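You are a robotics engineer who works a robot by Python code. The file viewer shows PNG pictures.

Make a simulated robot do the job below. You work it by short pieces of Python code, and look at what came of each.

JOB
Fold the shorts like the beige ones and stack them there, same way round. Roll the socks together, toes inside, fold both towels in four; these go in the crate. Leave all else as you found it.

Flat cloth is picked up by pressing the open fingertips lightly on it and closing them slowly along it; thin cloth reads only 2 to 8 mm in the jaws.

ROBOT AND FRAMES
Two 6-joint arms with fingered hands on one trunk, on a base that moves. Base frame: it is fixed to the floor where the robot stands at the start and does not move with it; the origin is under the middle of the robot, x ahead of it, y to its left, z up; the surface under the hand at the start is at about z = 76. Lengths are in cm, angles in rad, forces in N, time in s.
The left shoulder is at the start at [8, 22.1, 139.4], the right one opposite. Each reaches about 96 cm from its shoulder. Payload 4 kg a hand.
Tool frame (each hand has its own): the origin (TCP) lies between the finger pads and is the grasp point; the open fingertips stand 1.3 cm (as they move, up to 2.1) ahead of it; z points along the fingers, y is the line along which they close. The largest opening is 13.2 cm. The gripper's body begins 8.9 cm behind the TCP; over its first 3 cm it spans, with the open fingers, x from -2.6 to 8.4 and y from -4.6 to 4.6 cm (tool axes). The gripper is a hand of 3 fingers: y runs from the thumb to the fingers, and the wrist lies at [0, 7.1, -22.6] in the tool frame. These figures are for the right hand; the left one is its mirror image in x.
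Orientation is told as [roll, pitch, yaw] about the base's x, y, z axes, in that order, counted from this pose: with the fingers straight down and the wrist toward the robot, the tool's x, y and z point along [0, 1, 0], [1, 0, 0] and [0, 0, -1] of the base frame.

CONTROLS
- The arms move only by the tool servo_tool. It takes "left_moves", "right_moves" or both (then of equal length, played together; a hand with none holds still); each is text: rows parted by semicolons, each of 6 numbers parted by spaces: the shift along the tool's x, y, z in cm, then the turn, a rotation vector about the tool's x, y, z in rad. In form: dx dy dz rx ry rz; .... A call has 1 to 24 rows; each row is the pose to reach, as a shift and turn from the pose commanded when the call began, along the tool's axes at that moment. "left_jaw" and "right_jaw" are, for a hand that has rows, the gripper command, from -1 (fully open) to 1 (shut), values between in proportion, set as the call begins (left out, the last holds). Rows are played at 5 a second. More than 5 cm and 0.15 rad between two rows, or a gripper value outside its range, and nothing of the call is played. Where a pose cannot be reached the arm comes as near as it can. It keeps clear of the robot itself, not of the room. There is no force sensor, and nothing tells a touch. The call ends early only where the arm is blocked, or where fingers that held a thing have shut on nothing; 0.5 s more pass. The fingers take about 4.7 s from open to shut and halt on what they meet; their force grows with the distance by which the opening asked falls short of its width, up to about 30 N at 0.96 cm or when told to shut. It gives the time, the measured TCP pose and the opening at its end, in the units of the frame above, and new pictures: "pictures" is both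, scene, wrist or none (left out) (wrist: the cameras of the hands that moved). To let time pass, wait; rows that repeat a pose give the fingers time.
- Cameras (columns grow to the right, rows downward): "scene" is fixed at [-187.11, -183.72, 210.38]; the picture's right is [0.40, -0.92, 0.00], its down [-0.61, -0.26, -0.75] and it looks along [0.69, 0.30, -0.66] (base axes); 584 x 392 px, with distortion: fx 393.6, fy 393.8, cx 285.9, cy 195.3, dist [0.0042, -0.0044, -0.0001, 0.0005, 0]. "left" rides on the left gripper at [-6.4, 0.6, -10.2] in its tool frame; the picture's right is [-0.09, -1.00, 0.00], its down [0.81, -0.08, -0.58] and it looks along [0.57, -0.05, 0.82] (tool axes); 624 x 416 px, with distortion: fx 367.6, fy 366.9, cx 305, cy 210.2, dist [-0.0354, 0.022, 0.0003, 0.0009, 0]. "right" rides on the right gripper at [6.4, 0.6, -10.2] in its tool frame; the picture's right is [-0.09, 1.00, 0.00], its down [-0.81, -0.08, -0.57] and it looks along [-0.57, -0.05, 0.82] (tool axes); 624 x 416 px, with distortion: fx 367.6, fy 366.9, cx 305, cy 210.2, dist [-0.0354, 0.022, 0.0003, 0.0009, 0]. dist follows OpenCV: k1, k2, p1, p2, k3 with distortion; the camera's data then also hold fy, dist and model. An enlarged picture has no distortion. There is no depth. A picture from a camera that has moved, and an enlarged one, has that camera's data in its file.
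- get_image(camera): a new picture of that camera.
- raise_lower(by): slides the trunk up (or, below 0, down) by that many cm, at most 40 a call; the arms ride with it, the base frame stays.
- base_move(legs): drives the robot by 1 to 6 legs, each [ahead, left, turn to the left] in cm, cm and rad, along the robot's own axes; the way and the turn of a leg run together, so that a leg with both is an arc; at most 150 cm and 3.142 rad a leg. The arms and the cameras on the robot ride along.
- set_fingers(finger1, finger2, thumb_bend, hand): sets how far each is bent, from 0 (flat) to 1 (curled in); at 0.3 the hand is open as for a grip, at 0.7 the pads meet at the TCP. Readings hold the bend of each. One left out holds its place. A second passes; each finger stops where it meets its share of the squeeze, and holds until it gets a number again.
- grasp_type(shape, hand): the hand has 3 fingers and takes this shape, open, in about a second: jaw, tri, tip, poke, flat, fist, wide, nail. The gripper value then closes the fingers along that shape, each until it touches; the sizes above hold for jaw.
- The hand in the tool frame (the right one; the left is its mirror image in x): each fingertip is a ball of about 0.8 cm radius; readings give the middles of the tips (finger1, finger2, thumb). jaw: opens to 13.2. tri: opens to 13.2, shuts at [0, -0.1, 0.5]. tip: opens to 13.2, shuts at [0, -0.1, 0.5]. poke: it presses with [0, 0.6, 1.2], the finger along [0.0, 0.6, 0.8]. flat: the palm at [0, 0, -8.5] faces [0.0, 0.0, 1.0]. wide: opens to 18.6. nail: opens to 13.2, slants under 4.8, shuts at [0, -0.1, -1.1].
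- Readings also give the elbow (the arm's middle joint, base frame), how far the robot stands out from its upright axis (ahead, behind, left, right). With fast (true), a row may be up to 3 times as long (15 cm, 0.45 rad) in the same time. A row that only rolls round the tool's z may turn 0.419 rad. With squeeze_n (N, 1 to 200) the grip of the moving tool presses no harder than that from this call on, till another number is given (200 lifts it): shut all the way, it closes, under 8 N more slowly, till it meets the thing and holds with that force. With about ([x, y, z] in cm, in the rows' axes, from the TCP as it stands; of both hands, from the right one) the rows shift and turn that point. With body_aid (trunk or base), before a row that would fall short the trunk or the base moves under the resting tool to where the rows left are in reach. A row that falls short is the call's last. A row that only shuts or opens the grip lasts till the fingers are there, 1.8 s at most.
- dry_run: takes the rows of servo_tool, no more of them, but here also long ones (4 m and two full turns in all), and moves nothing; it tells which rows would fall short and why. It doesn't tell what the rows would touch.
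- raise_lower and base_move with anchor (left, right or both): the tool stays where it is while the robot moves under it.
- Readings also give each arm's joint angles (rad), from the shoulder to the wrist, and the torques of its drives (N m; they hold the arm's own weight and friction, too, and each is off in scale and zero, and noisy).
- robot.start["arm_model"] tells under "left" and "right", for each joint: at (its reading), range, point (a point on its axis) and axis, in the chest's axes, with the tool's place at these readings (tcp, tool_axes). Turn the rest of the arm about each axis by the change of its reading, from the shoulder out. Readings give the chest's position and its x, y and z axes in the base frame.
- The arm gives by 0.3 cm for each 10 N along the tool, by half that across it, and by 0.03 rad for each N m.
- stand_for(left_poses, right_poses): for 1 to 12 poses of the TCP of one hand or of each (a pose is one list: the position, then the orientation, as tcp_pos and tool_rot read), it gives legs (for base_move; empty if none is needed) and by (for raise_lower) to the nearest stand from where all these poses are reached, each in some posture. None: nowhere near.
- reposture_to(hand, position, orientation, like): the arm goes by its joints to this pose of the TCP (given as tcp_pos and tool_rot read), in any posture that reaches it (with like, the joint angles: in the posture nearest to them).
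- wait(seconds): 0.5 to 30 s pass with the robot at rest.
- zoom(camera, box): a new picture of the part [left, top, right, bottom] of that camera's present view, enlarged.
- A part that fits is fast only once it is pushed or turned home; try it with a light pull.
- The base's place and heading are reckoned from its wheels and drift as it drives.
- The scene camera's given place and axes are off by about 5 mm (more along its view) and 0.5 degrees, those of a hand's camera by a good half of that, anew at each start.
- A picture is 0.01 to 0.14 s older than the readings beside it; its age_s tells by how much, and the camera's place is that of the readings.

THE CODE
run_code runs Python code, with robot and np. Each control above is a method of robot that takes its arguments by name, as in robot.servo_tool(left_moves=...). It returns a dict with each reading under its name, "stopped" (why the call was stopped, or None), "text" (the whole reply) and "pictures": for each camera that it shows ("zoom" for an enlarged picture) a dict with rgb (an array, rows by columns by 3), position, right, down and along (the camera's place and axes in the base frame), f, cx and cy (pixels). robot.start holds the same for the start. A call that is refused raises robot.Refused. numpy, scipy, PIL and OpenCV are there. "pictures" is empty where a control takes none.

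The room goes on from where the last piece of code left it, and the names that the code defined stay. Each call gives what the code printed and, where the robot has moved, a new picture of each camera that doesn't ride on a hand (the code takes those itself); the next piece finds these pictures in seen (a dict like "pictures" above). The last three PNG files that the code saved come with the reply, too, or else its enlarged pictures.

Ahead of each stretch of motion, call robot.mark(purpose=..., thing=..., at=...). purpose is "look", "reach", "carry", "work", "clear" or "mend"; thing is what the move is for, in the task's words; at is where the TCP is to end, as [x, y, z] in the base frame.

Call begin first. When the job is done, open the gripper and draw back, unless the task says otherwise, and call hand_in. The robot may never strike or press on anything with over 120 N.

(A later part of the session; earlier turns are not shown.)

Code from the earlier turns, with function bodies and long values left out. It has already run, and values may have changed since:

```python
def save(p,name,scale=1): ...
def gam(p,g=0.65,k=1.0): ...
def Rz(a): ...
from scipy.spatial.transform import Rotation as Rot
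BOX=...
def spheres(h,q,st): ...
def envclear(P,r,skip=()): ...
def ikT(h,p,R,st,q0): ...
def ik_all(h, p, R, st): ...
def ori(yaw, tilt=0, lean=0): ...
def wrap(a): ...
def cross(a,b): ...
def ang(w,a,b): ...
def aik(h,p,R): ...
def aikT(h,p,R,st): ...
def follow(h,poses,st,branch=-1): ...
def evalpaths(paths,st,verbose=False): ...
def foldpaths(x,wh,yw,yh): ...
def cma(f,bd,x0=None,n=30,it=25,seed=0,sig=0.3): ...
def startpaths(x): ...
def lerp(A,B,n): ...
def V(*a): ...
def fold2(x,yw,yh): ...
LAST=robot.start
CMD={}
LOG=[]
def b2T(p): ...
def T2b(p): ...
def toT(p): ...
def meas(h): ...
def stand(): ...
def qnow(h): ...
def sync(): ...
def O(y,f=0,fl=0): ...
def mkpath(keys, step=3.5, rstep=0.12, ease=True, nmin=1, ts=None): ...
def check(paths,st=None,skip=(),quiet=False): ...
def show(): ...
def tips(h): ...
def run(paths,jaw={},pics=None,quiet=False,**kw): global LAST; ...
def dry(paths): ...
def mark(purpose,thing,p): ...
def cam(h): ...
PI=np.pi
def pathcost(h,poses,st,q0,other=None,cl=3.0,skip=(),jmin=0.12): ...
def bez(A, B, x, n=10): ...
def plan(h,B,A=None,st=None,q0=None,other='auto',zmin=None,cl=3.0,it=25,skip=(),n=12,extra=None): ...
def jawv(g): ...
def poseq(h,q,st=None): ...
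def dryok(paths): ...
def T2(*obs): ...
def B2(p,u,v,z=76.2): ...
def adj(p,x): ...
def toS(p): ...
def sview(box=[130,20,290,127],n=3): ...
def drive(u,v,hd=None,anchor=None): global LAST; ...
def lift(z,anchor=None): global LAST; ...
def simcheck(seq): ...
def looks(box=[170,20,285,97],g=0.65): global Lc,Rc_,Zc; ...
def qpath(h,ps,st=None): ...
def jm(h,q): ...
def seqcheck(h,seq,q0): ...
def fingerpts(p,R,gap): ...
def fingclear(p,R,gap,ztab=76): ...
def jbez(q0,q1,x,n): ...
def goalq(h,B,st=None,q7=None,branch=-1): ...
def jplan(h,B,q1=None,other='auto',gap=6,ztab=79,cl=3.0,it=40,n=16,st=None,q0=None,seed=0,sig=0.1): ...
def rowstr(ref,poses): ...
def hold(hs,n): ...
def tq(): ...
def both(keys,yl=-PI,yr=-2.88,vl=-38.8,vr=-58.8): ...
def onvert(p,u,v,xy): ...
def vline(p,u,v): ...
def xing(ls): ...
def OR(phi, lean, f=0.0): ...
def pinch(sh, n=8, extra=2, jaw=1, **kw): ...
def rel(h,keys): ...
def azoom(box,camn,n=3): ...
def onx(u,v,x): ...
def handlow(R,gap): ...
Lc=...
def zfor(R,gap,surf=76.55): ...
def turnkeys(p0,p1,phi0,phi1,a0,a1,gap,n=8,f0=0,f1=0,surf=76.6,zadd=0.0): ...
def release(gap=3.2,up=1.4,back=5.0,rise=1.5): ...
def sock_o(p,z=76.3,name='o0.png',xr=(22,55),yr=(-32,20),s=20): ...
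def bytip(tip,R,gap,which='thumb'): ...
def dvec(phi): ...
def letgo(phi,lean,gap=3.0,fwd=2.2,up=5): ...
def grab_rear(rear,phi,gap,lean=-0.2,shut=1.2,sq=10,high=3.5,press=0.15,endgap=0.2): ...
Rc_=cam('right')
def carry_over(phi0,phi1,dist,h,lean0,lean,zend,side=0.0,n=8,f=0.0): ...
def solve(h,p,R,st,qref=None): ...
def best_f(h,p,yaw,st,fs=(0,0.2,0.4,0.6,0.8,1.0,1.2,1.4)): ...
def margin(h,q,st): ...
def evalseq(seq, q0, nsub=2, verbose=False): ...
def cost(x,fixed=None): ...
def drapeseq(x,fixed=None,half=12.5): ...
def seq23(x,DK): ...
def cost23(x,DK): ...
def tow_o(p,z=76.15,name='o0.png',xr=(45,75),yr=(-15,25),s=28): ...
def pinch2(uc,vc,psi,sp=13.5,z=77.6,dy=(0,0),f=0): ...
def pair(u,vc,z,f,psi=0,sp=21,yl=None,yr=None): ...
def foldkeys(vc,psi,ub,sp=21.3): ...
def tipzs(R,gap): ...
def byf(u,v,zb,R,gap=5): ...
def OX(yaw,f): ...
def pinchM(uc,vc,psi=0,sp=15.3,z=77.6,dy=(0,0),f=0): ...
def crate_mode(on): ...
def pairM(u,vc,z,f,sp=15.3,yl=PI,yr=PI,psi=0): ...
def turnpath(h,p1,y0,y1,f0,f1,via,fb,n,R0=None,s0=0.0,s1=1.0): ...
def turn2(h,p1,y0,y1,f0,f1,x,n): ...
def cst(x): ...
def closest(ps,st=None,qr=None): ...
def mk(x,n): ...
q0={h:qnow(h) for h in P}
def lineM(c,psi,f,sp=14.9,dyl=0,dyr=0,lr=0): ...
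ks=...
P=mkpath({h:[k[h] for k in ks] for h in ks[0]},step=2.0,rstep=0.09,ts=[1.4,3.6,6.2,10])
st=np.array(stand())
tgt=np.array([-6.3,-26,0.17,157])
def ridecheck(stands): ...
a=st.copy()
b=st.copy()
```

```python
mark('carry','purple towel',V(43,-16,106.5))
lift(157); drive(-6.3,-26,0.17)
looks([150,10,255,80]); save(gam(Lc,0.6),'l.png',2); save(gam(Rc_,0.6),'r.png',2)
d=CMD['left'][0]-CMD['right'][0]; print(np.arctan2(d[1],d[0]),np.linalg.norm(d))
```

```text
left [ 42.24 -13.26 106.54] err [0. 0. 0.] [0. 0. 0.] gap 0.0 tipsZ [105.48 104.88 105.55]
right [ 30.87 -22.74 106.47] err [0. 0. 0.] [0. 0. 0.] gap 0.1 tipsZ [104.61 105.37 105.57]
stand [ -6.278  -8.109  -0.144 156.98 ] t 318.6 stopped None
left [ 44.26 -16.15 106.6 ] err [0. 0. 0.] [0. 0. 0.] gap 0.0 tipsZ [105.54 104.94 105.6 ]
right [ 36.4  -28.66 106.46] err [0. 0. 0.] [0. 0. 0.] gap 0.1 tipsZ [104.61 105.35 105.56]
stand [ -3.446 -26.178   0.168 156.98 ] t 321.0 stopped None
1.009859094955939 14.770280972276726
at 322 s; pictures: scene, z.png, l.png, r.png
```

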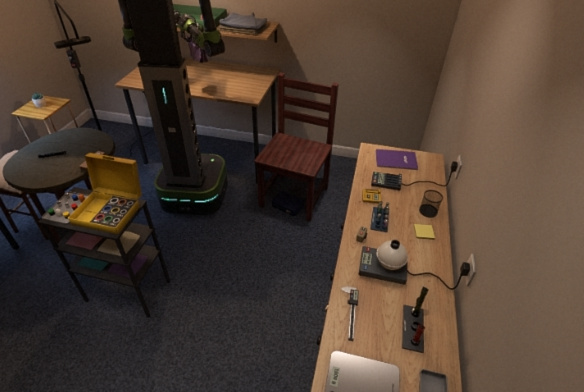

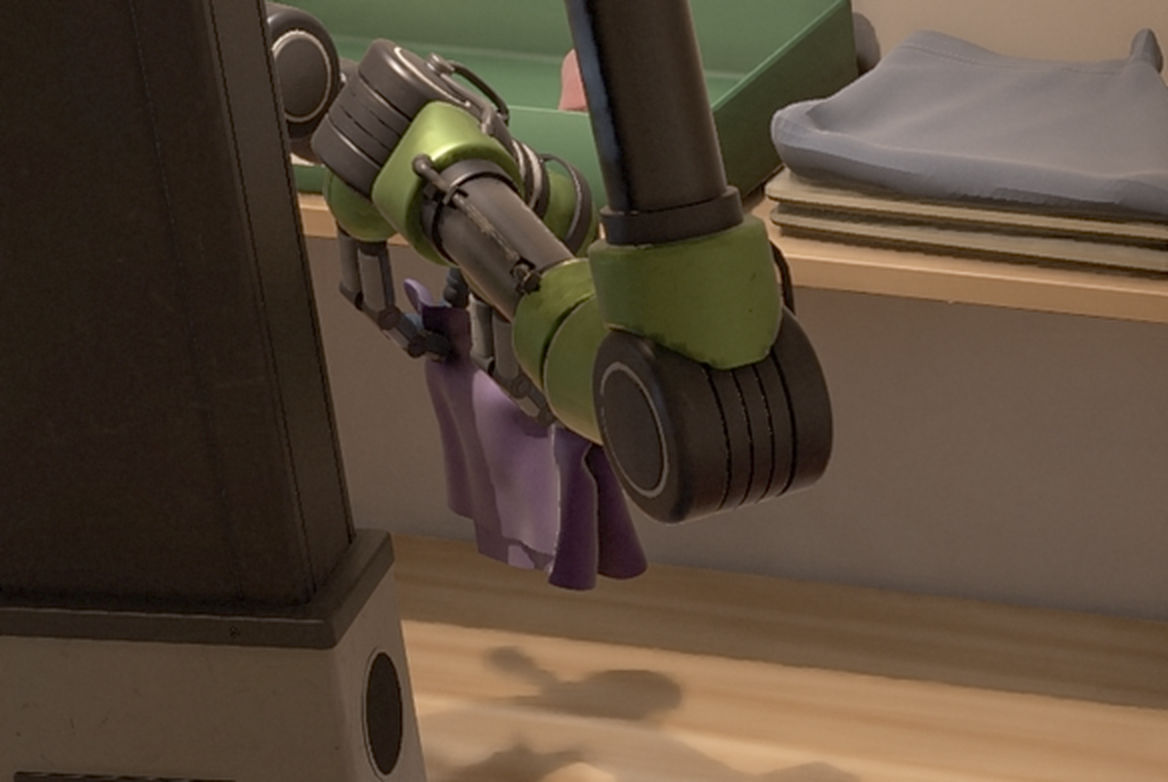

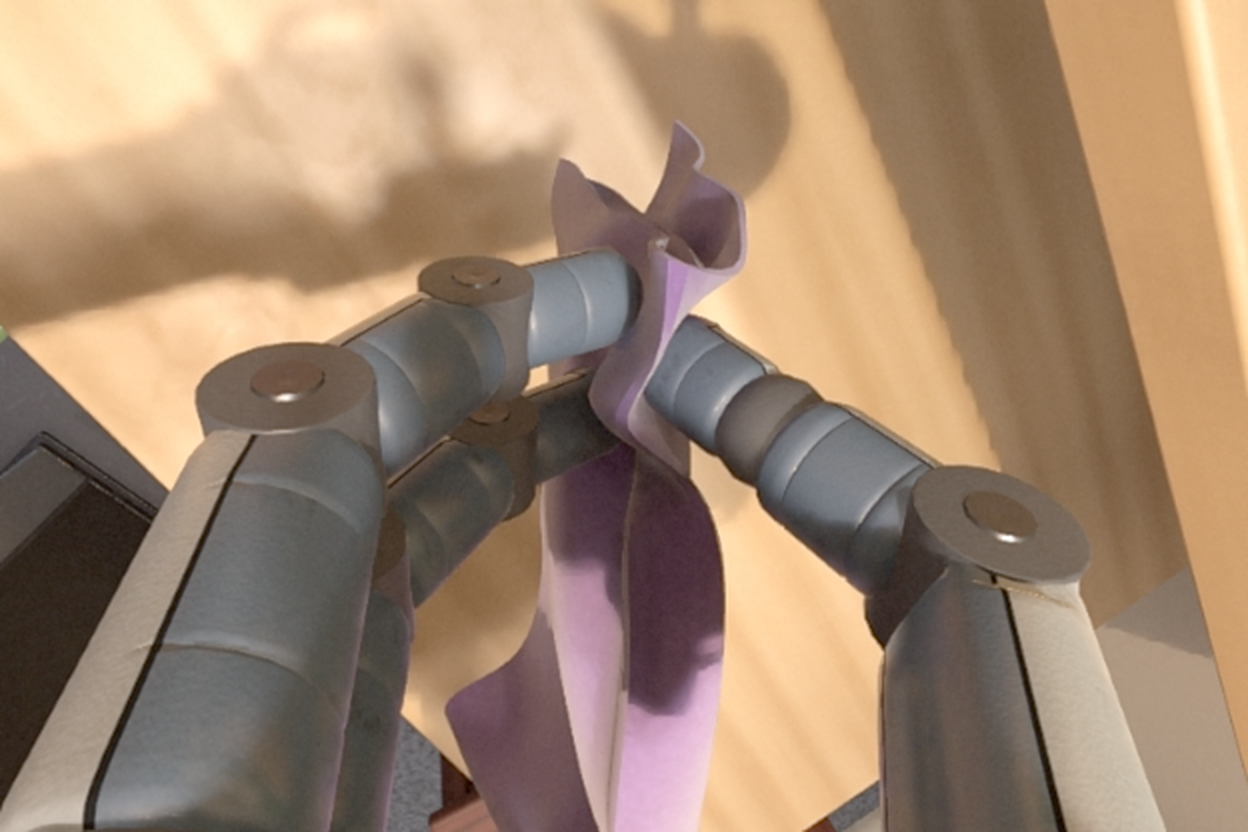

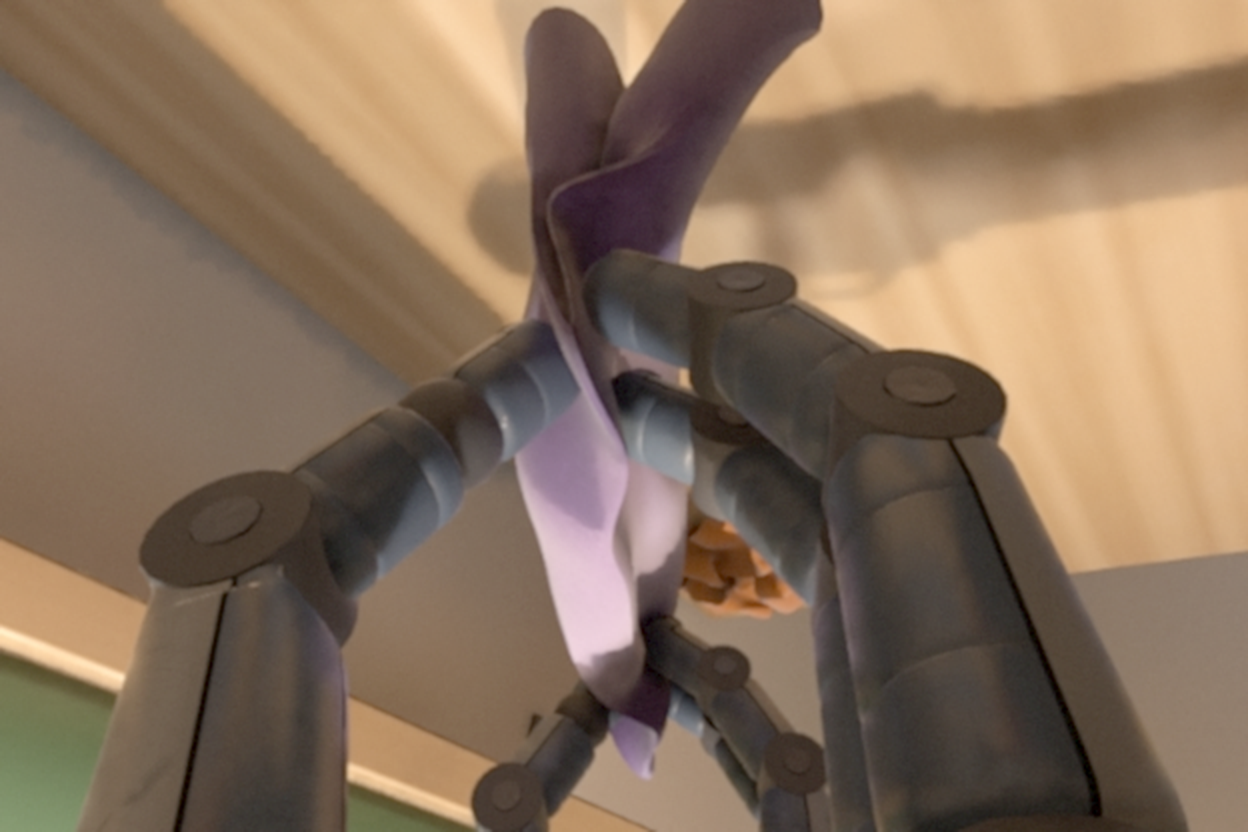

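```python
def drive(u,v,hd=None,anchor=None):
    global LAST
    st=stand(); a=0 if hd is None else hd-st[2]
    d=Rz(-st[2]-a/2)@V(u-st[0],v-st[1],0)/np.sinc(a/2/PI)
    kw={'anchor':anchor} if anchor else {}
    LAST=robot.base_move(legs=[[float(d[0]),float(d[1]),float(a)]],**kw); LOG.append(LAST['text']); sync(); show()
sp=14.8
ks=[lineM((41.5,-12,114),1.2,0.4,sp,dyl=-0.1),lineM((45,-3,124),1.42,0.55,sp,dyl=-0.15),lineM((51,-1,131.5),PI/2,0.65,sp,dyl=-0.2),lineM((61,-1,132),PI/2,0.65,sp,dyl=-0.15),lineM((72,-1,128),PI/2,0.6,sp,dyl=-0.12)]
P=mkpath({h:[k[h] for k in ks] for h in ks[0]},step=2.8,rstep=0.1); check(P)
print([(np.round((a[0]+b[0])/2,0).tolist()) for a,b in zip(P['left'],P['right'])])
print(dryok(P))
```

```text
n 25 {'left': "jm 0.18@12 env (4.2, ('shelf', 21))@0 dq 0.09 qend [0.03, 0.55, 1.6, 0.34, -0.89, 2.78]", 'right': "jm 0.37@0 env (8.5, ('wall', 21))@24 dq 0.08 qend [-0.53, 0.69, 1.34, -0.83, -1.01, -2.39]"} armarm 4.8@7
[[40.0, -21.0, 107.0], [41.0, -20.0, 108.0], [41.0, -18.0, 109.0], [41.0, -16.0, 110.0], [41.0, -15.0, 112.0], [41.0, -13.0, 113.0], [42.0, -11.0, 115.0], [42.0, -9.0, 116.0], [43.0, -7.0, 118.0], [43.0, -5.0, 120.0], [44.0, -4.0, 123.0], [45.0, -3.0, 125.0], [47.0, -2.0, 127.0], [49.0, -1.0, 130.0], [51.0, -1.0, 131.0], [53.0, -1.0, 132.0], [56.0, -1.0, 132.0], [59.0, -1.0, 132.0], [61.0, -1.0, 132.0], [63.0, -1.0, 132.0], [65.0, -1.0, 131.0], [67.0, -1.0, 130.0], [69.0, -1.0, 130.0], [71.0, -1.0, 129.0], [72.0, -1.0, 128.0]]
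True
at 322 s; pictures: scene
```

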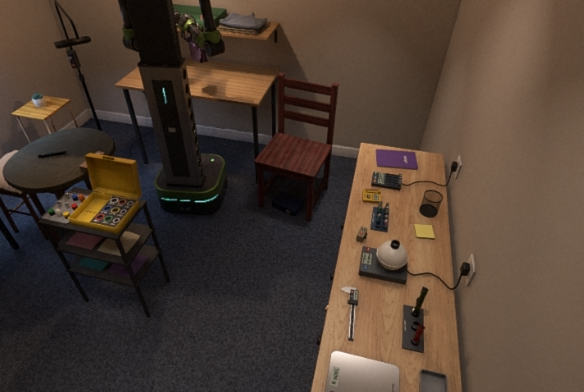

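```python
ks=[lineM((41.5,-12,114),1.2,0.4,sp,dyl=-0.1),lineM((44.5,-3,124.5),1.42,0.55,sp,dyl=-0.17),lineM((50.5,-1,132),PI/2,0.65,sp,dyl=-0.22),lineM((61,-1,132.3),PI/2,0.65,sp,dyl=-0.15),lineM((72.5,-1,127.5),PI/2,0.6,sp,dyl=-0.12)]
P=mkpath({h:[k[h] for k in ks] for h in ks[0]},step=2.95,rstep=0.1); check(P)
if dryok(P):
    mark('carry','purple towel',ks[-1]['left'][0]); run(P)
looks([145,0,235,45]); save(gam(Lc,0.6),'l.png',2); save(gam(Rc_,0.6),'r.png',2)
```

```text
n 25 {'left': "jm 0.16@12 env (4.3, ('shelf', 21))@0 dq 0.09 qend [0.02, 0.56, 1.57, 0.34, -0.87, 2.77]", 'right': "jm 0.38@0 env (8.0, ('wall', 21))@24 dq 0.08 qend [-0.53, 0.7, 1.32, -0.83, -0.99, -2.38]"} armarm 4.9@7
left [ 72.36   6.54 127.57] err [-0.14  0.14  0.07] [-0.006 -0.003  0.002] gap 0.0 tipsZ [126.23 126.11 127.05]
right [ 72.37  -8.21 127.52] err [-0.13  0.19  0.02] [-0.002 -0.002 -0.003] gap 0.1 tipsZ [125.87 125.99 127.06]
stand [ -3.247 -25.732   0.168 156.98 ] t 329.5 stopped None
at 331 s; pictures: scene, z.png, l.png, r.png
```

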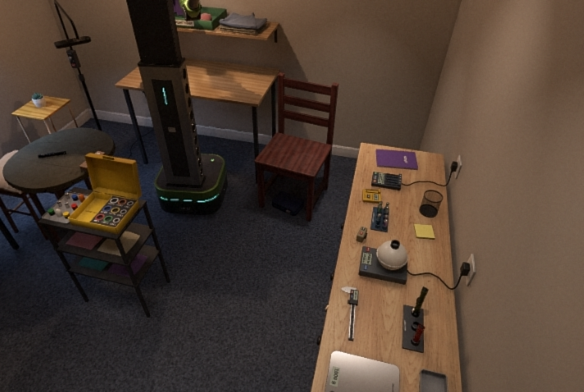

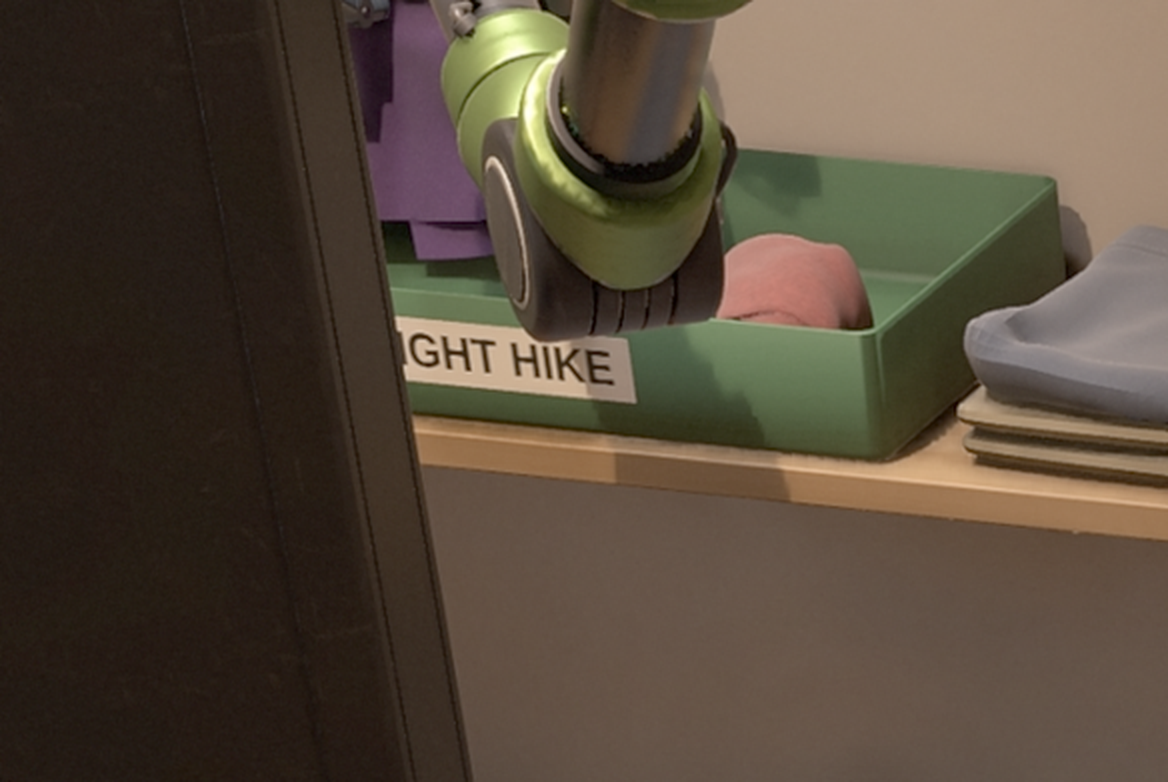

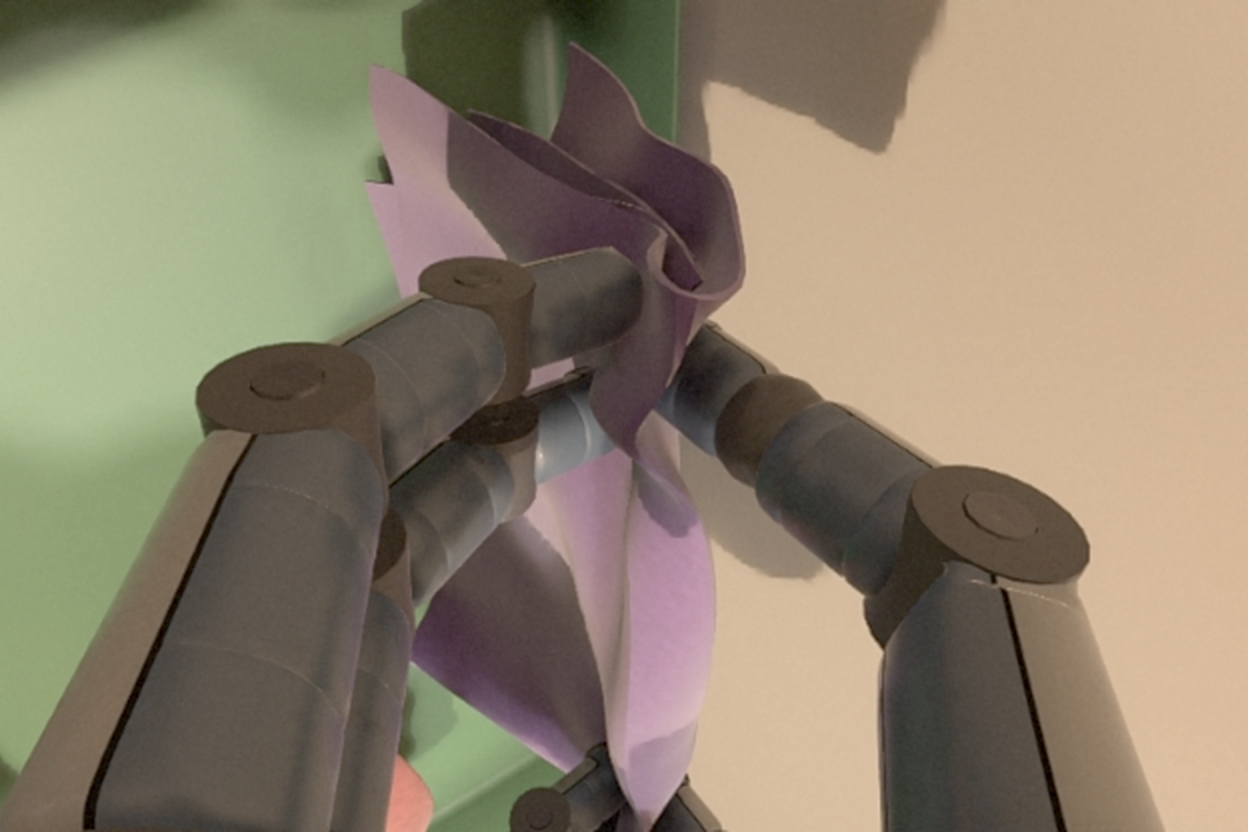

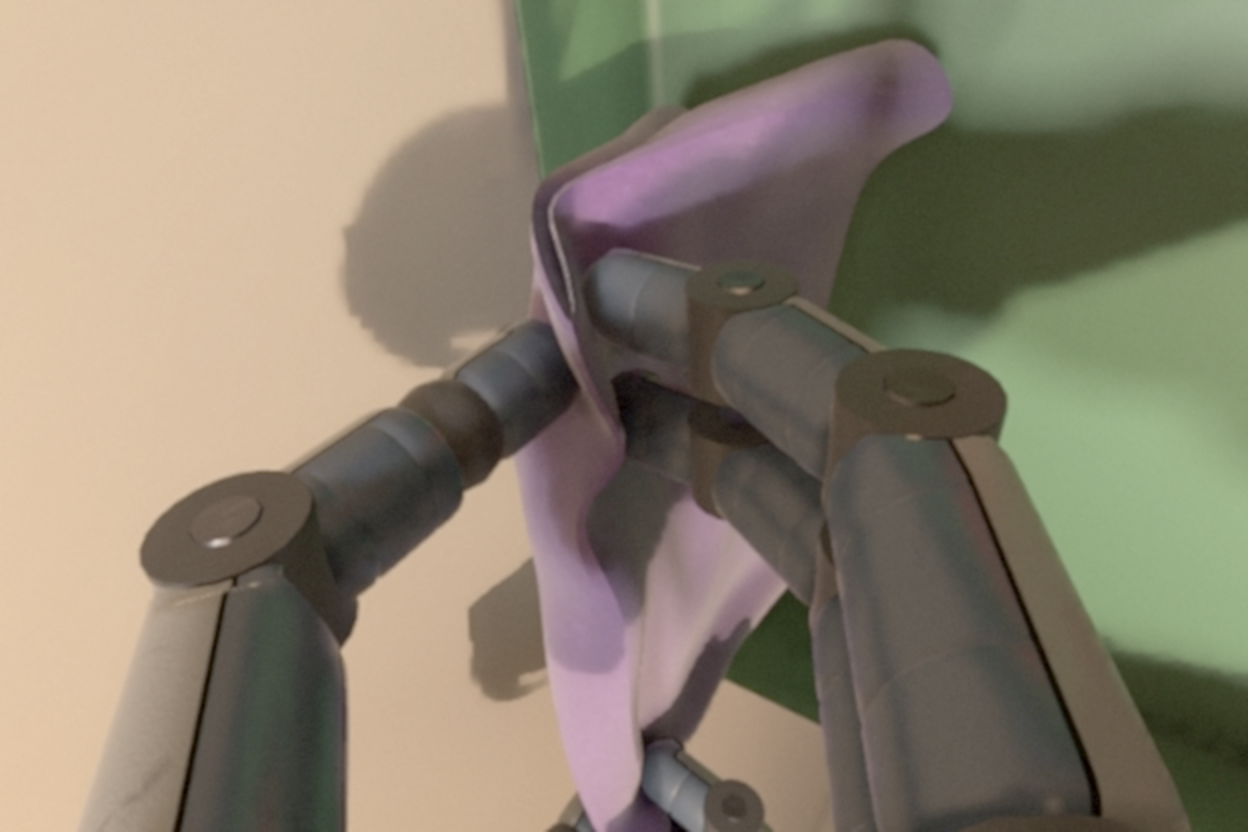

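```python
print('back rim',B2(Lc,678,60,117.4),B2(Rc_,528,90,117.4),'back floor',B2(Lc,550,60,111.5),B2(Rc_,652,50,111.5),'left rim',B2(Rc_,770,700,117.4))
print('near inner corner',T2((Lc,366,182),(Zc,416,260)))
for nm,p,px in [('near outer L',Lc,(370,66)),('far outer L',Lc,(570,42)),('far inner L',Lc,(468,112)),('near R',Rc_,(920,90)),('far R',Rc_,(670,112))]:
    print(nm,[B2(p,*px,z).tolist() for z in (115.5,117.5)])
print(B2(Lc,420,790,114))
```

```text
back rim [ 81.9   9.2 117.4] [ 82.1 -10.5 117.4] back floor [ 80.9   8.6 111.5] [ 81.3 -10.6 111.5] left rim [ 73.4  13.9 117.4]
near inner corner (array([ 73.16,   6.3 , 112.46]), [0.32, 0.32])
near outer L [[73.2, 9.8, 115.5], [72.6, 10.1, 117.5]]
far outer L [[79.3, 9.7, 115.5], [78.1, 10.0, 117.5]]
far inner L [[75.8, 8.3, 115.5], [74.9, 8.7, 117.5]]
near R [[71.1, -10.4, 115.5], [70.6, -10.8, 117.5]]
far R [[78.2, -9.5, 115.5], [77.0, -10.1, 117.5]]
[ 69.  -23.7 114. ]
at 331 s; pictures: none, as the robot has not moved
```

```python
import inspect, time
print(stand())
looks([145,0,235,45])
```

```text
(np.float64(-3.2473262345900853), np.float64(-25.732324998286597), np.float64(0.16782925389593656), np.float64(156.98))
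at 331 s; pictures: l.png, r.png, z.png
```

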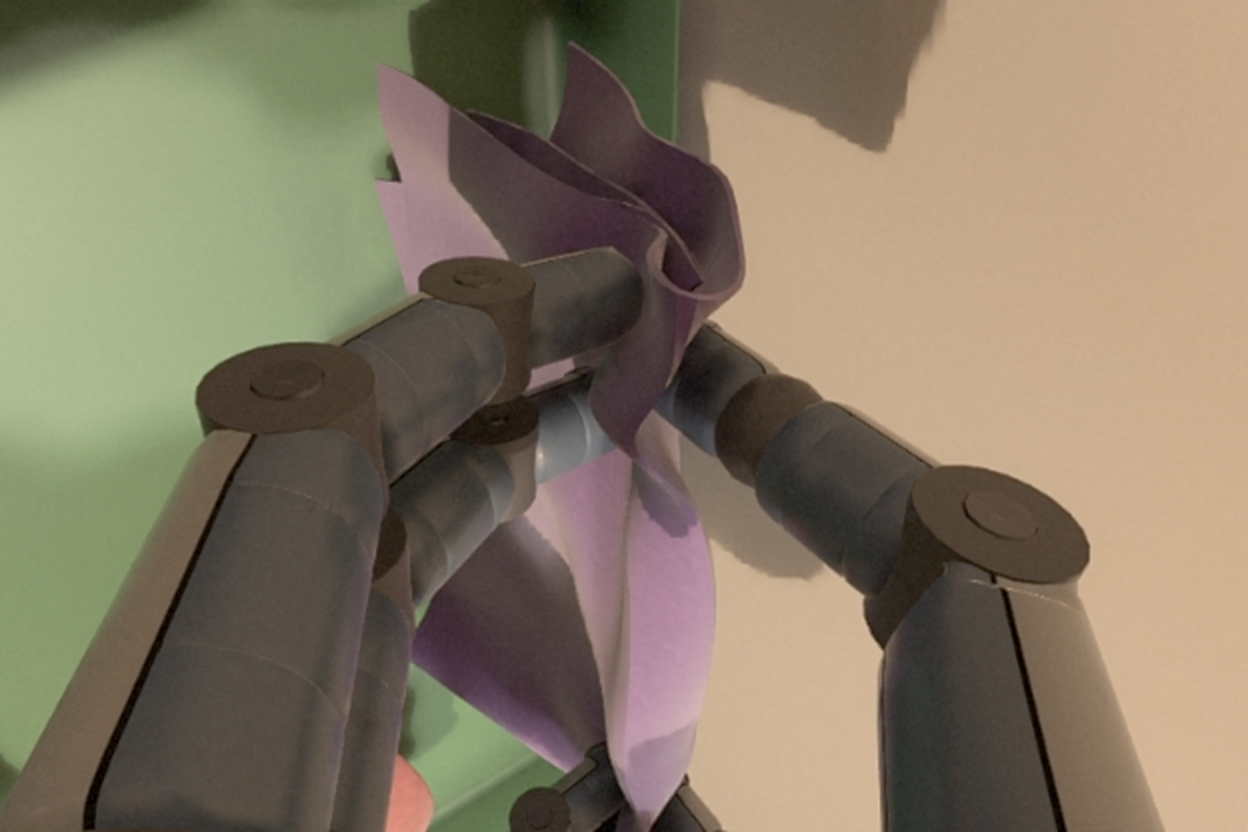

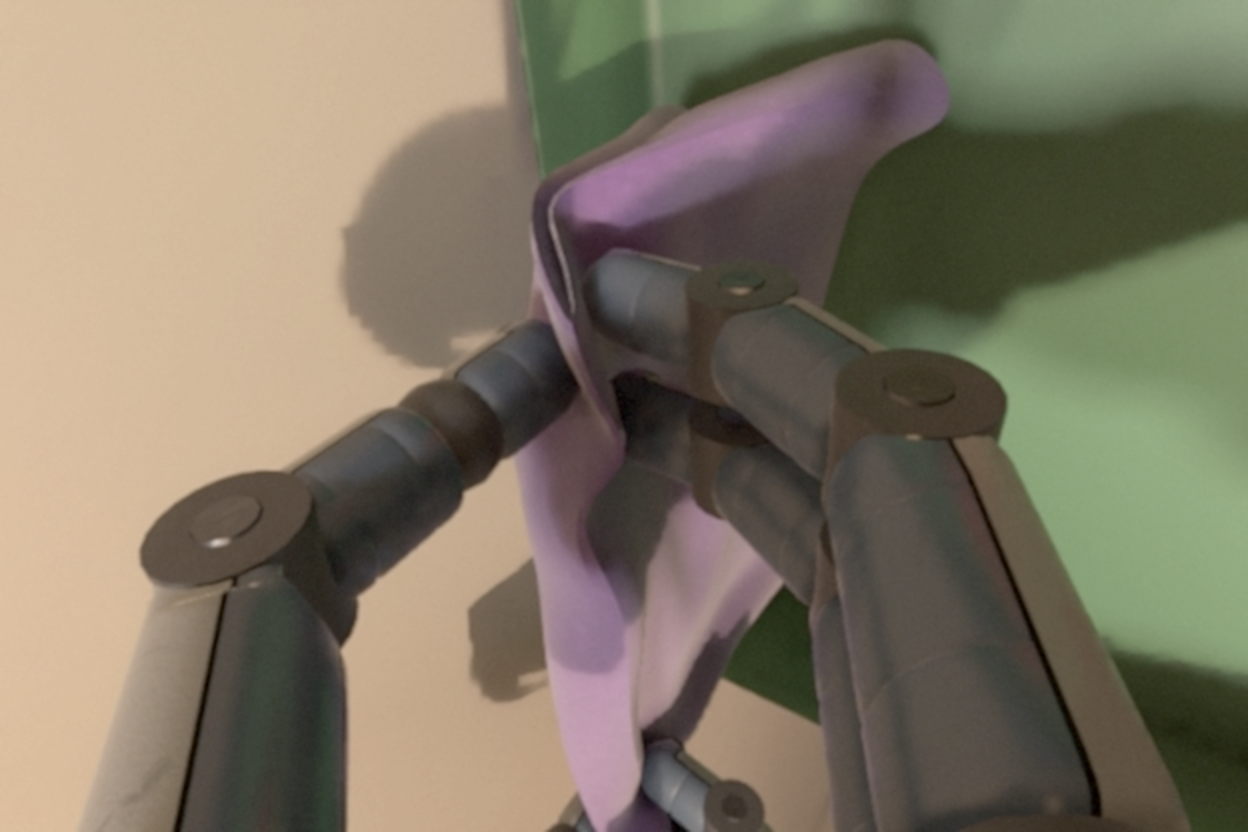

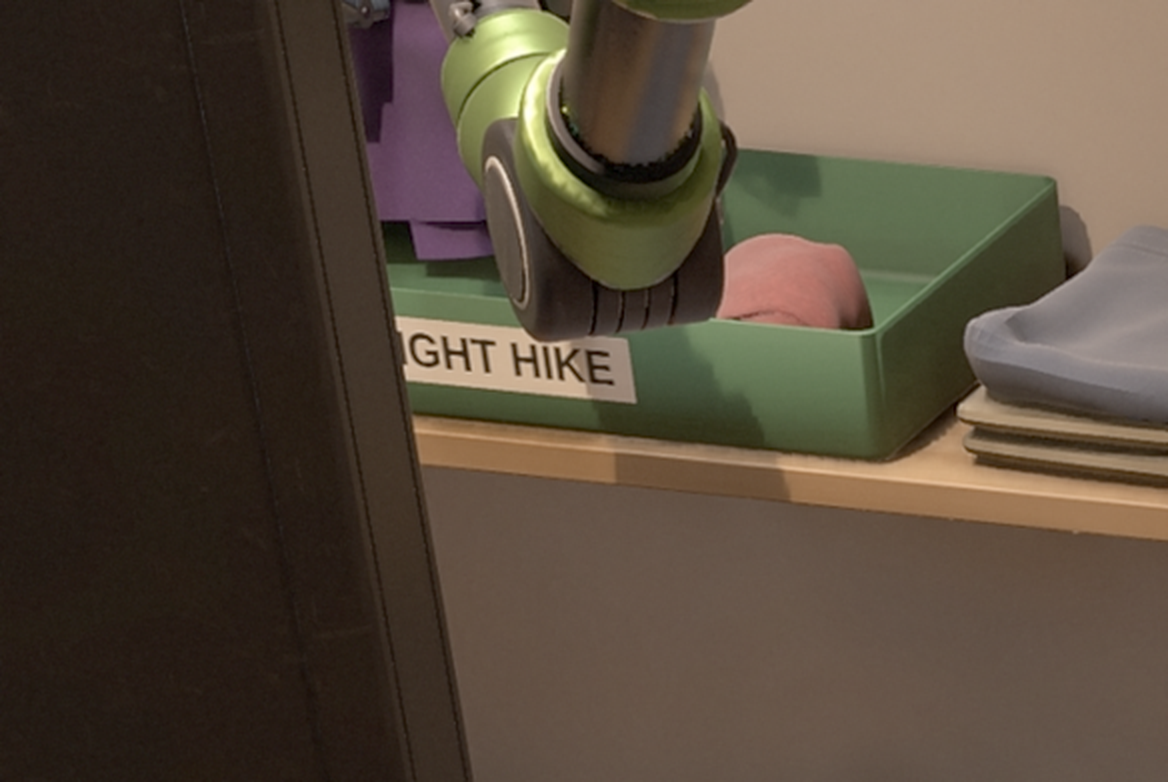

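```python
crate_mode(True)
print(BOX)
BOX['crF']=([53.0,-31.2,111],[54.6,14.5,117.5]); BOX['crB']=([80.8,-31.2,111],[82,14.5,117.5])
def kp(ks,**kw): return mkpath({h:[k[h] for k in ks] for h in ks[0]},**kw)
for uf,ff in [(67,0.7),(65,0.6),(63.5,0.55),(63.5,0.45),(62,0.45),(62,0.35)]:
    ks=[lineM((74.3,-1,125.5),PI/2,0.6,14.8,dyl=-0.12),lineM((70.5,-1,122),PI/2,0.6,14.8,dyl=-0.12),lineM(((70.5+uf)/2-0.5,-1,118),PI/2,(0.6+ff)/2,14.8,dyl=-0.12),lineM((uf,-1,114),PI/2,ff,14.8,dyl=-0.12)]
    P=kp(ks,step=2.0); print(uf,ff); check(P)
```

```text
{'shelf': ([50.9, -72.2, 109.1], [83, 19, 109.5]), 'stack': ([53.6, -66, 111], [79, -35.3, 114]), 'wall': ([82.1, -200, 0], [100, 200, 250]), 'table': ([21.7, -72.7, 72], [82, 37.5, 76]), 'chair': ([33, -120, 0], [46, -82, 93]), 'brR': ([78, -70, 96], [82, -66, 109]), 'brL': ([78, 14, 96], [82, 18, 109]), 'brR2': ([55, -70, 107.5], [82, -66, 109]), 'brL2': ([55, 11, 107.5], [82, 17, 109]), 'lampA': ([-32, 15, 120], [-12, 31, 137]), 'lampB': ([-22, 23, 116], [-2, 41, 135]), 'lampC': ([-12, 32, 112], [9, 56, 136]), 'pole': ([4, 49, 0], [15, 60, 136]), 'crF': ([52.7, -31.2, 111], [53.6, 14.5, 117.5]), 'crB': ([79.8, -31.2, 111], [81, 14.5, 117.5]), 'crL': ([52.8, 13.2, 111], [81, 14.5, 117.5]), 'crR': ([52.8, -31.2, 111], [81, -30.4, 117.5])}
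67 0.7
n 10 {'left': "jm 0.24@0 env (1.9, ('crF', 17))@9 dq 0.08 qend [0.04, 0.25, 1.58, 0.6, -0.52, 2.48]", 'right': "jm 0.64@0 env (1.9, ('crF', 17))@9 dq 0.07 qend [-0.61, 0.45, 1.29, -1.18, -0.84, -1.96]"} armarm 5.6@9
65 0.6
n 10 {'left': "jm 0.24@0 env (2.1, ('crF', 20))@9 dq 0.08 qend [0.05, 0.24, 1.64, 0.47, -0.66, 2.61]", 'right': "jm 0.64@0 env (2.0, ('crF', 20))@9 dq 0.07 qend [-0.61, 0.44, 1.36, -1.02, -0.92, -2.1]"} armarm 5.6@1
63.5 0.55
n 11 {'left': "jm 0.24@0 env (0.7, ('crF', 20))@10 dq 0.08 qend [0.05, 0.23, 1.69, 0.43, -0.74, 2.65]", 'right': "jm 0.64@0 env (0.7, ('crF', 20))@10 dq 0.07 qend [-0.62, 0.43, 1.4, -0.95, -0.97, -2.16]"} armarm 5.6@1
63.5 0.45
n 11 {'left': "jm 0.24@0 env (1.2, ('crF', 20))@10 dq 0.08 qend [0.04, 0.28, 1.67, 0.36, -0.85, 2.72]", 'right': "jm 0.64@0 env (1.1, ('crF', 20))@10 dq 0.07 qend [-0.6, 0.47, 1.39, -0.83, -1.03, -2.25]"} armarm 5.6@1
62 0.45
n 11 {'left': "jm 0.24@0 env (-0.3, ('crF', 20))@10 dq 0.08 qend [0.05, 0.25, 1.72, 0.36, -0.87, 2.72]", 'right': "jm 0.64@0 env (-0.3, ('crF', 20))@10 dq 0.07 qend [-0.62, 0.44, 1.44, -0.84, -1.06, -2.25]"} armarm 5.6@1
62 0.35
n 11 {'left': "jm 0.23@10 env (0.3, ('crF', 20))@10 dq 0.08 qend [0.04, 0.3, 1.68, 0.31, -0.98, 2.77]", 'right': "jm 0.64@0 env (0.3, ('crF', 20))@10 dq 0.07 qend [-0.6, 0.48, 1.41, -0.73, -1.12, -2.32]"} armarm 5.6@1
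at 331 s; pictures: none, as the robot has not moved
```

```python
ks=[lineM((74.6,-1,126.0),PI/2,0.6,14.8,dyl=-0.12),lineM((73.6,-1,124.0),PI/2,0.6,14.8,dyl=-0.12),lineM((70.6,-1,121.8),PI/2,0.6,14.8,dyl=-0.12)]
P=kp(ks,step=1.2); check(P)
if dryok(P):
    mark('carry','purple towel',P['left'][-1][0]); run(P)
looks([145,0,235,45])
```

```text
n 8 {'left': "jm 0.23@0 env (6.0, ('wall', 21))@2 dq 0.07 qend [0.02, 0.44, 1.58, 0.38, -0.78, 2.72]", 'right': "jm 0.63@0 env (6.0, ('wall', 21))@2 dq 0.05 qend [-0.55, 0.6, 1.33, -0.9, -0.94, -2.28]"} armarm 5.6@2
left [ 70.42   6.51 121.87] err [-0.18  0.11  0.07] [-0.006 -0.003 -0.   ] gap 0.0 tipsZ [120.53 120.41 121.35]
right [ 70.4   -8.29 121.91] err [-0.2   0.11  0.11] [-0.002 -0.002 -0.003] gap 0.1 tipsZ [120.26 120.38 121.45]
stand [ -3.239 -25.744   0.168 156.98 ] t 333.5 stopped None
at 334 s; pictures: scene, l.png, r.png, z.png
```

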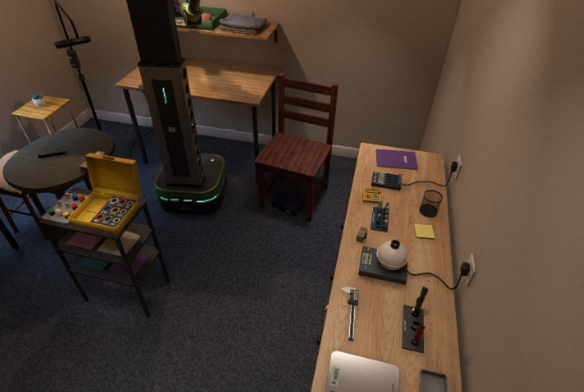

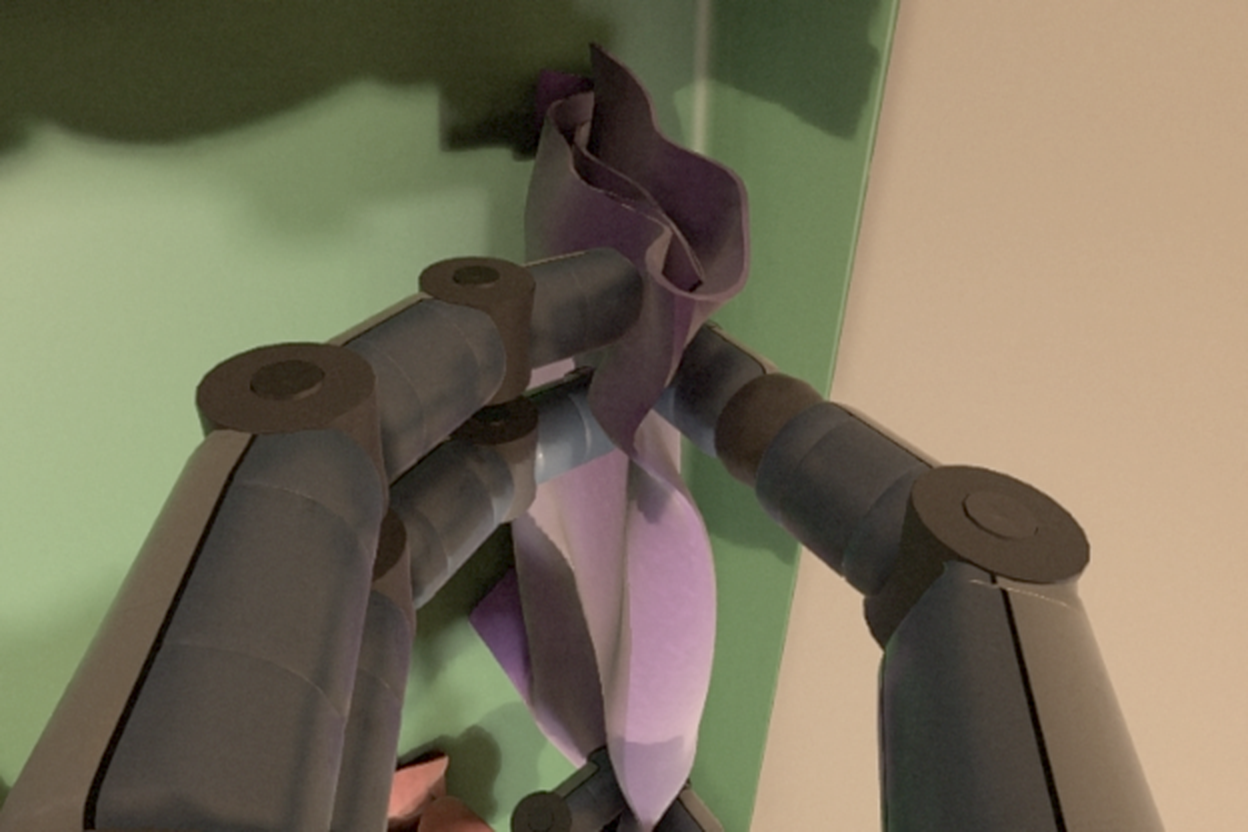

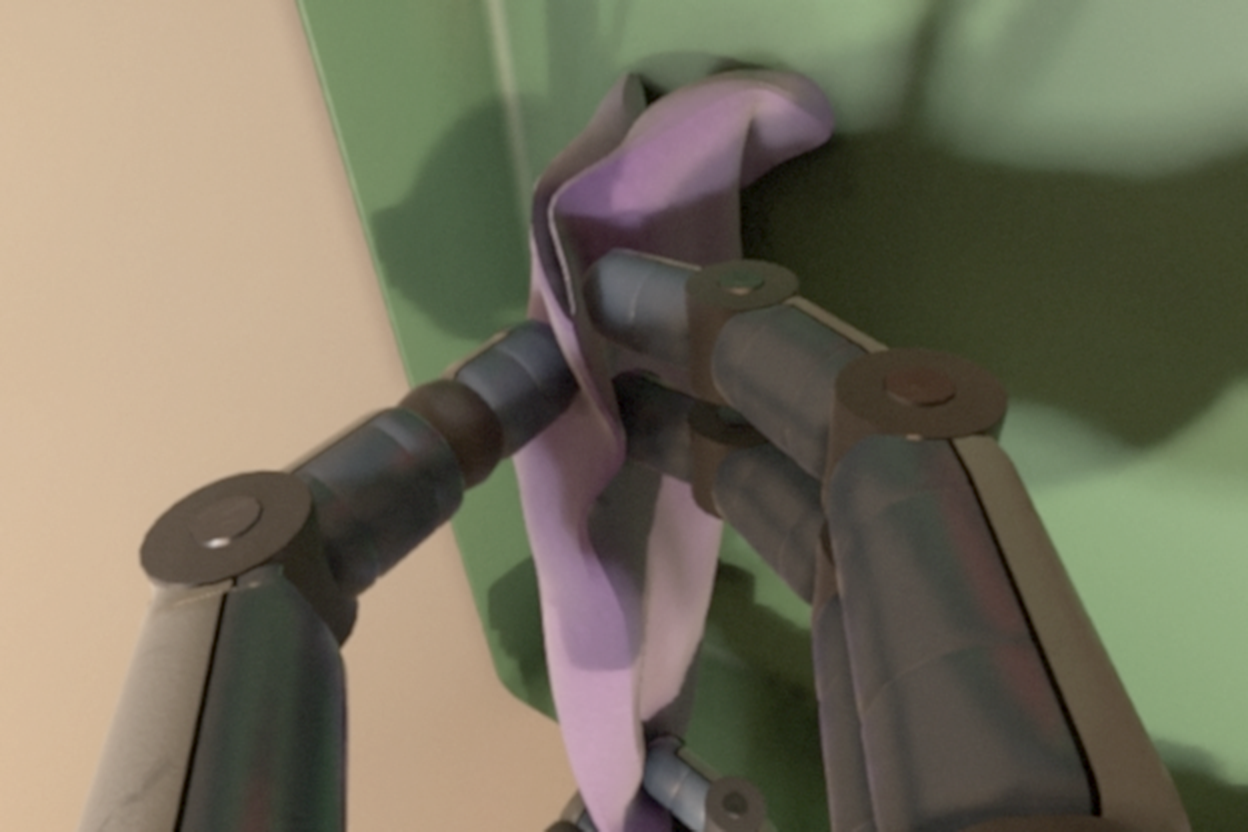

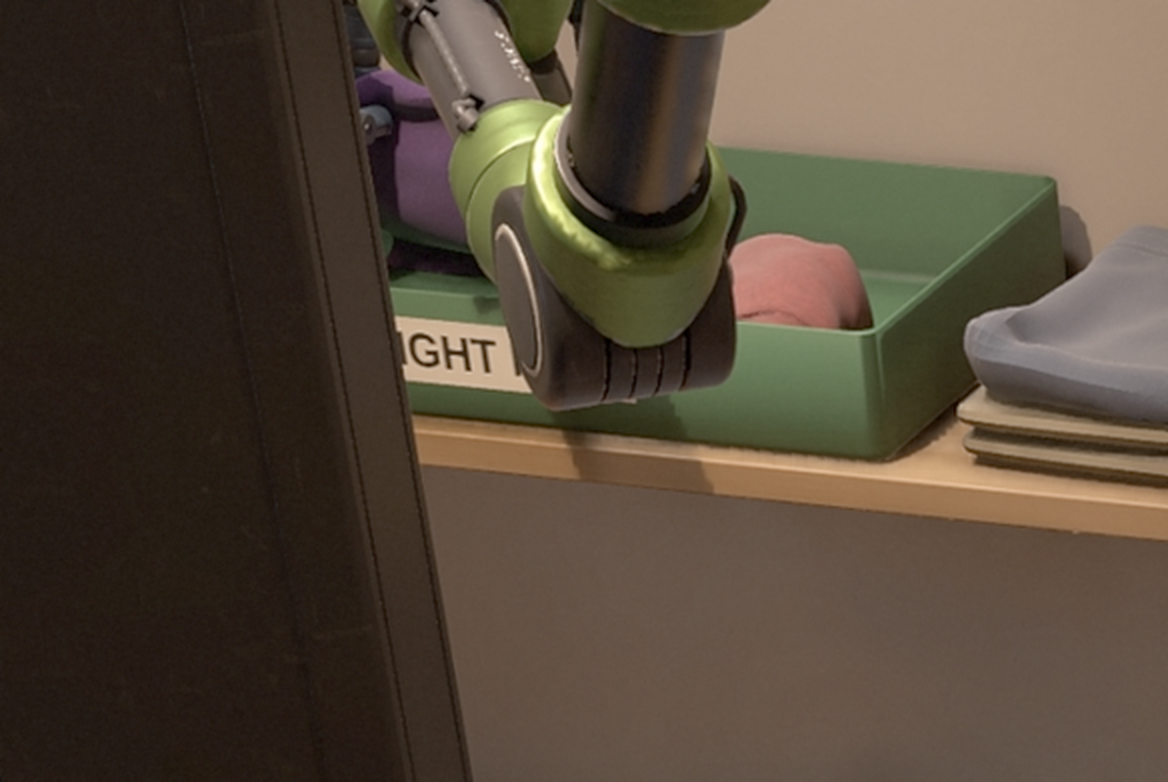

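```python
for n,(p,u,v) in {'L far corner':(Lc,595,45),'L near corner':(Lc,538,72),'L near c2':(Lc,590,75),'L inner':(Lc,472,620),'R near':(Rc_,830,120),'R near2':(Rc_,740,70),'R far':(Rc_,630,75),'backfloor L':(Lc,700,50),'backfloor R':(Rc_,500,50)}.items():
    print(n,np.round(B2(p,u/2,v/2,111.7),1),np.round(B2(p,u/2,v/2,114),1))
```

```text
L far corner [ 69.2  11.1 111.7] [ 68.7  11.3 114. ]
L near corner [ 68.6  10.9 111.7] [ 68.1  11.1 114. ]
L near c2 [ 69.1  10.8 111.7] [ 68.6  11.  114. ]
L inner [ 66.2   5.  111.7] [ 66.   6. 114.]
R near [ 84.9 -11.3 111.7] [ 82.3 -11.7 114. ]
R near2 [ 86.9 -12.1 111.7] [ 84.  -12.4 114. ]
R far [ 90.  -12.  111.7] [ 86.8 -12.4 114. ]
backfloor L [ 70.4  10.9 111.7] [ 69.7  11.2 114. ]
backfloor R [ 93.9 -12.5 111.7] [ 90.2 -12.8 114. ]
at 334 s; pictures: none, as the robot has not moved
```

```python
for n,(p,u,v) in {'L far corner':(Lc,595,45),'L near corner':(Lc,538,72),'L near c2':(Lc,590,75),'L inner':(Lc,472,620),'R near':(Rc_,830,120),'R near2':(Rc_,740,70),'R far':(Rc_,630,75),'backfloor L':(Lc,700,50),'backfloor R':(Rc_,500,50)}.items():
    print(n,np.round(B2(p,u,v,111.7),1),np.round(B2(p,u,v,114),1))
```

```text
L far corner [ 77.    9.8 111.7] [ 75.5  10.2 114. ]
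L near corner [ 75.1   9.3 111.7] [ 73.8   9.8 114. ]
L near c2 [ 76.8   9.1 111.7] [ 75.3   9.5 114. ]
L inner [ 70.4  -9.6 111.7] [ 69.7  -6.8 114. ]
R near [ 70.6 -10.1 111.7] [ 69.8 -10.6 114. ]
R near2 [ 73.  -11.1 111.7] [ 71.9 -11.6 114. ]
R far [ 76.4 -11.  111.7] [ 74.8 -11.4 114. ]
backfloor L [ 80.7   9.3 111.7] [ 78.8   9.7 114. ]
backfloor R [ 81.  -11.6 111.7] [ 78.9 -12.  114. ]
at 334 s; pictures: none, as the robot has not moved
```

```python
L=lambda u,z,f=0.6,v=-1: lineM((u,v,z),PI/2,f,14.8,dyl=-0.12)
ks=[L(73,125.3,0.65),L(77.0,125.6,0.7),L(77.6,123.8,0.7),L(75.5,122.6,0.7),L(72.5,121.3,0.7)]
P=kp(ks,step=1.6); check(P)
if dryok(P):
    mark('carry','purple towel',P['left'][-1][0]); run(P)
looks([145,0,235,45])
```

```text
n 12 {'left': "jm 0.27@2 env (3.7, ('wall', 21))@6 dq 0.07 qend [0.02, 0.44, 1.52, 0.46, -0.62, 2.63]", 'right': "jm 0.70@2 env (3.7, ('wall', 21))@6 dq 0.07 qend [-0.54, 0.59, 1.26, -1.04, -0.84, -2.14]"} armarm 5.6@7
left [ 72.35   6.5  121.38] err [-0.15  0.1   0.08] [-0.005 -0.    -0.001] gap 0.0 tipsZ [120.05 119.91 120.98]
right [ 72.31  -8.27 121.37] err [-0.19  0.13  0.07] [-0.002  0.    -0.003] gap 0.1 tipsZ [119.71 119.83 121.02]
stand [ -3.198 -25.74    0.168 156.98 ] t 336.8 stopped None
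at 337 s; pictures: scene, l.png, r.png, z.png
```

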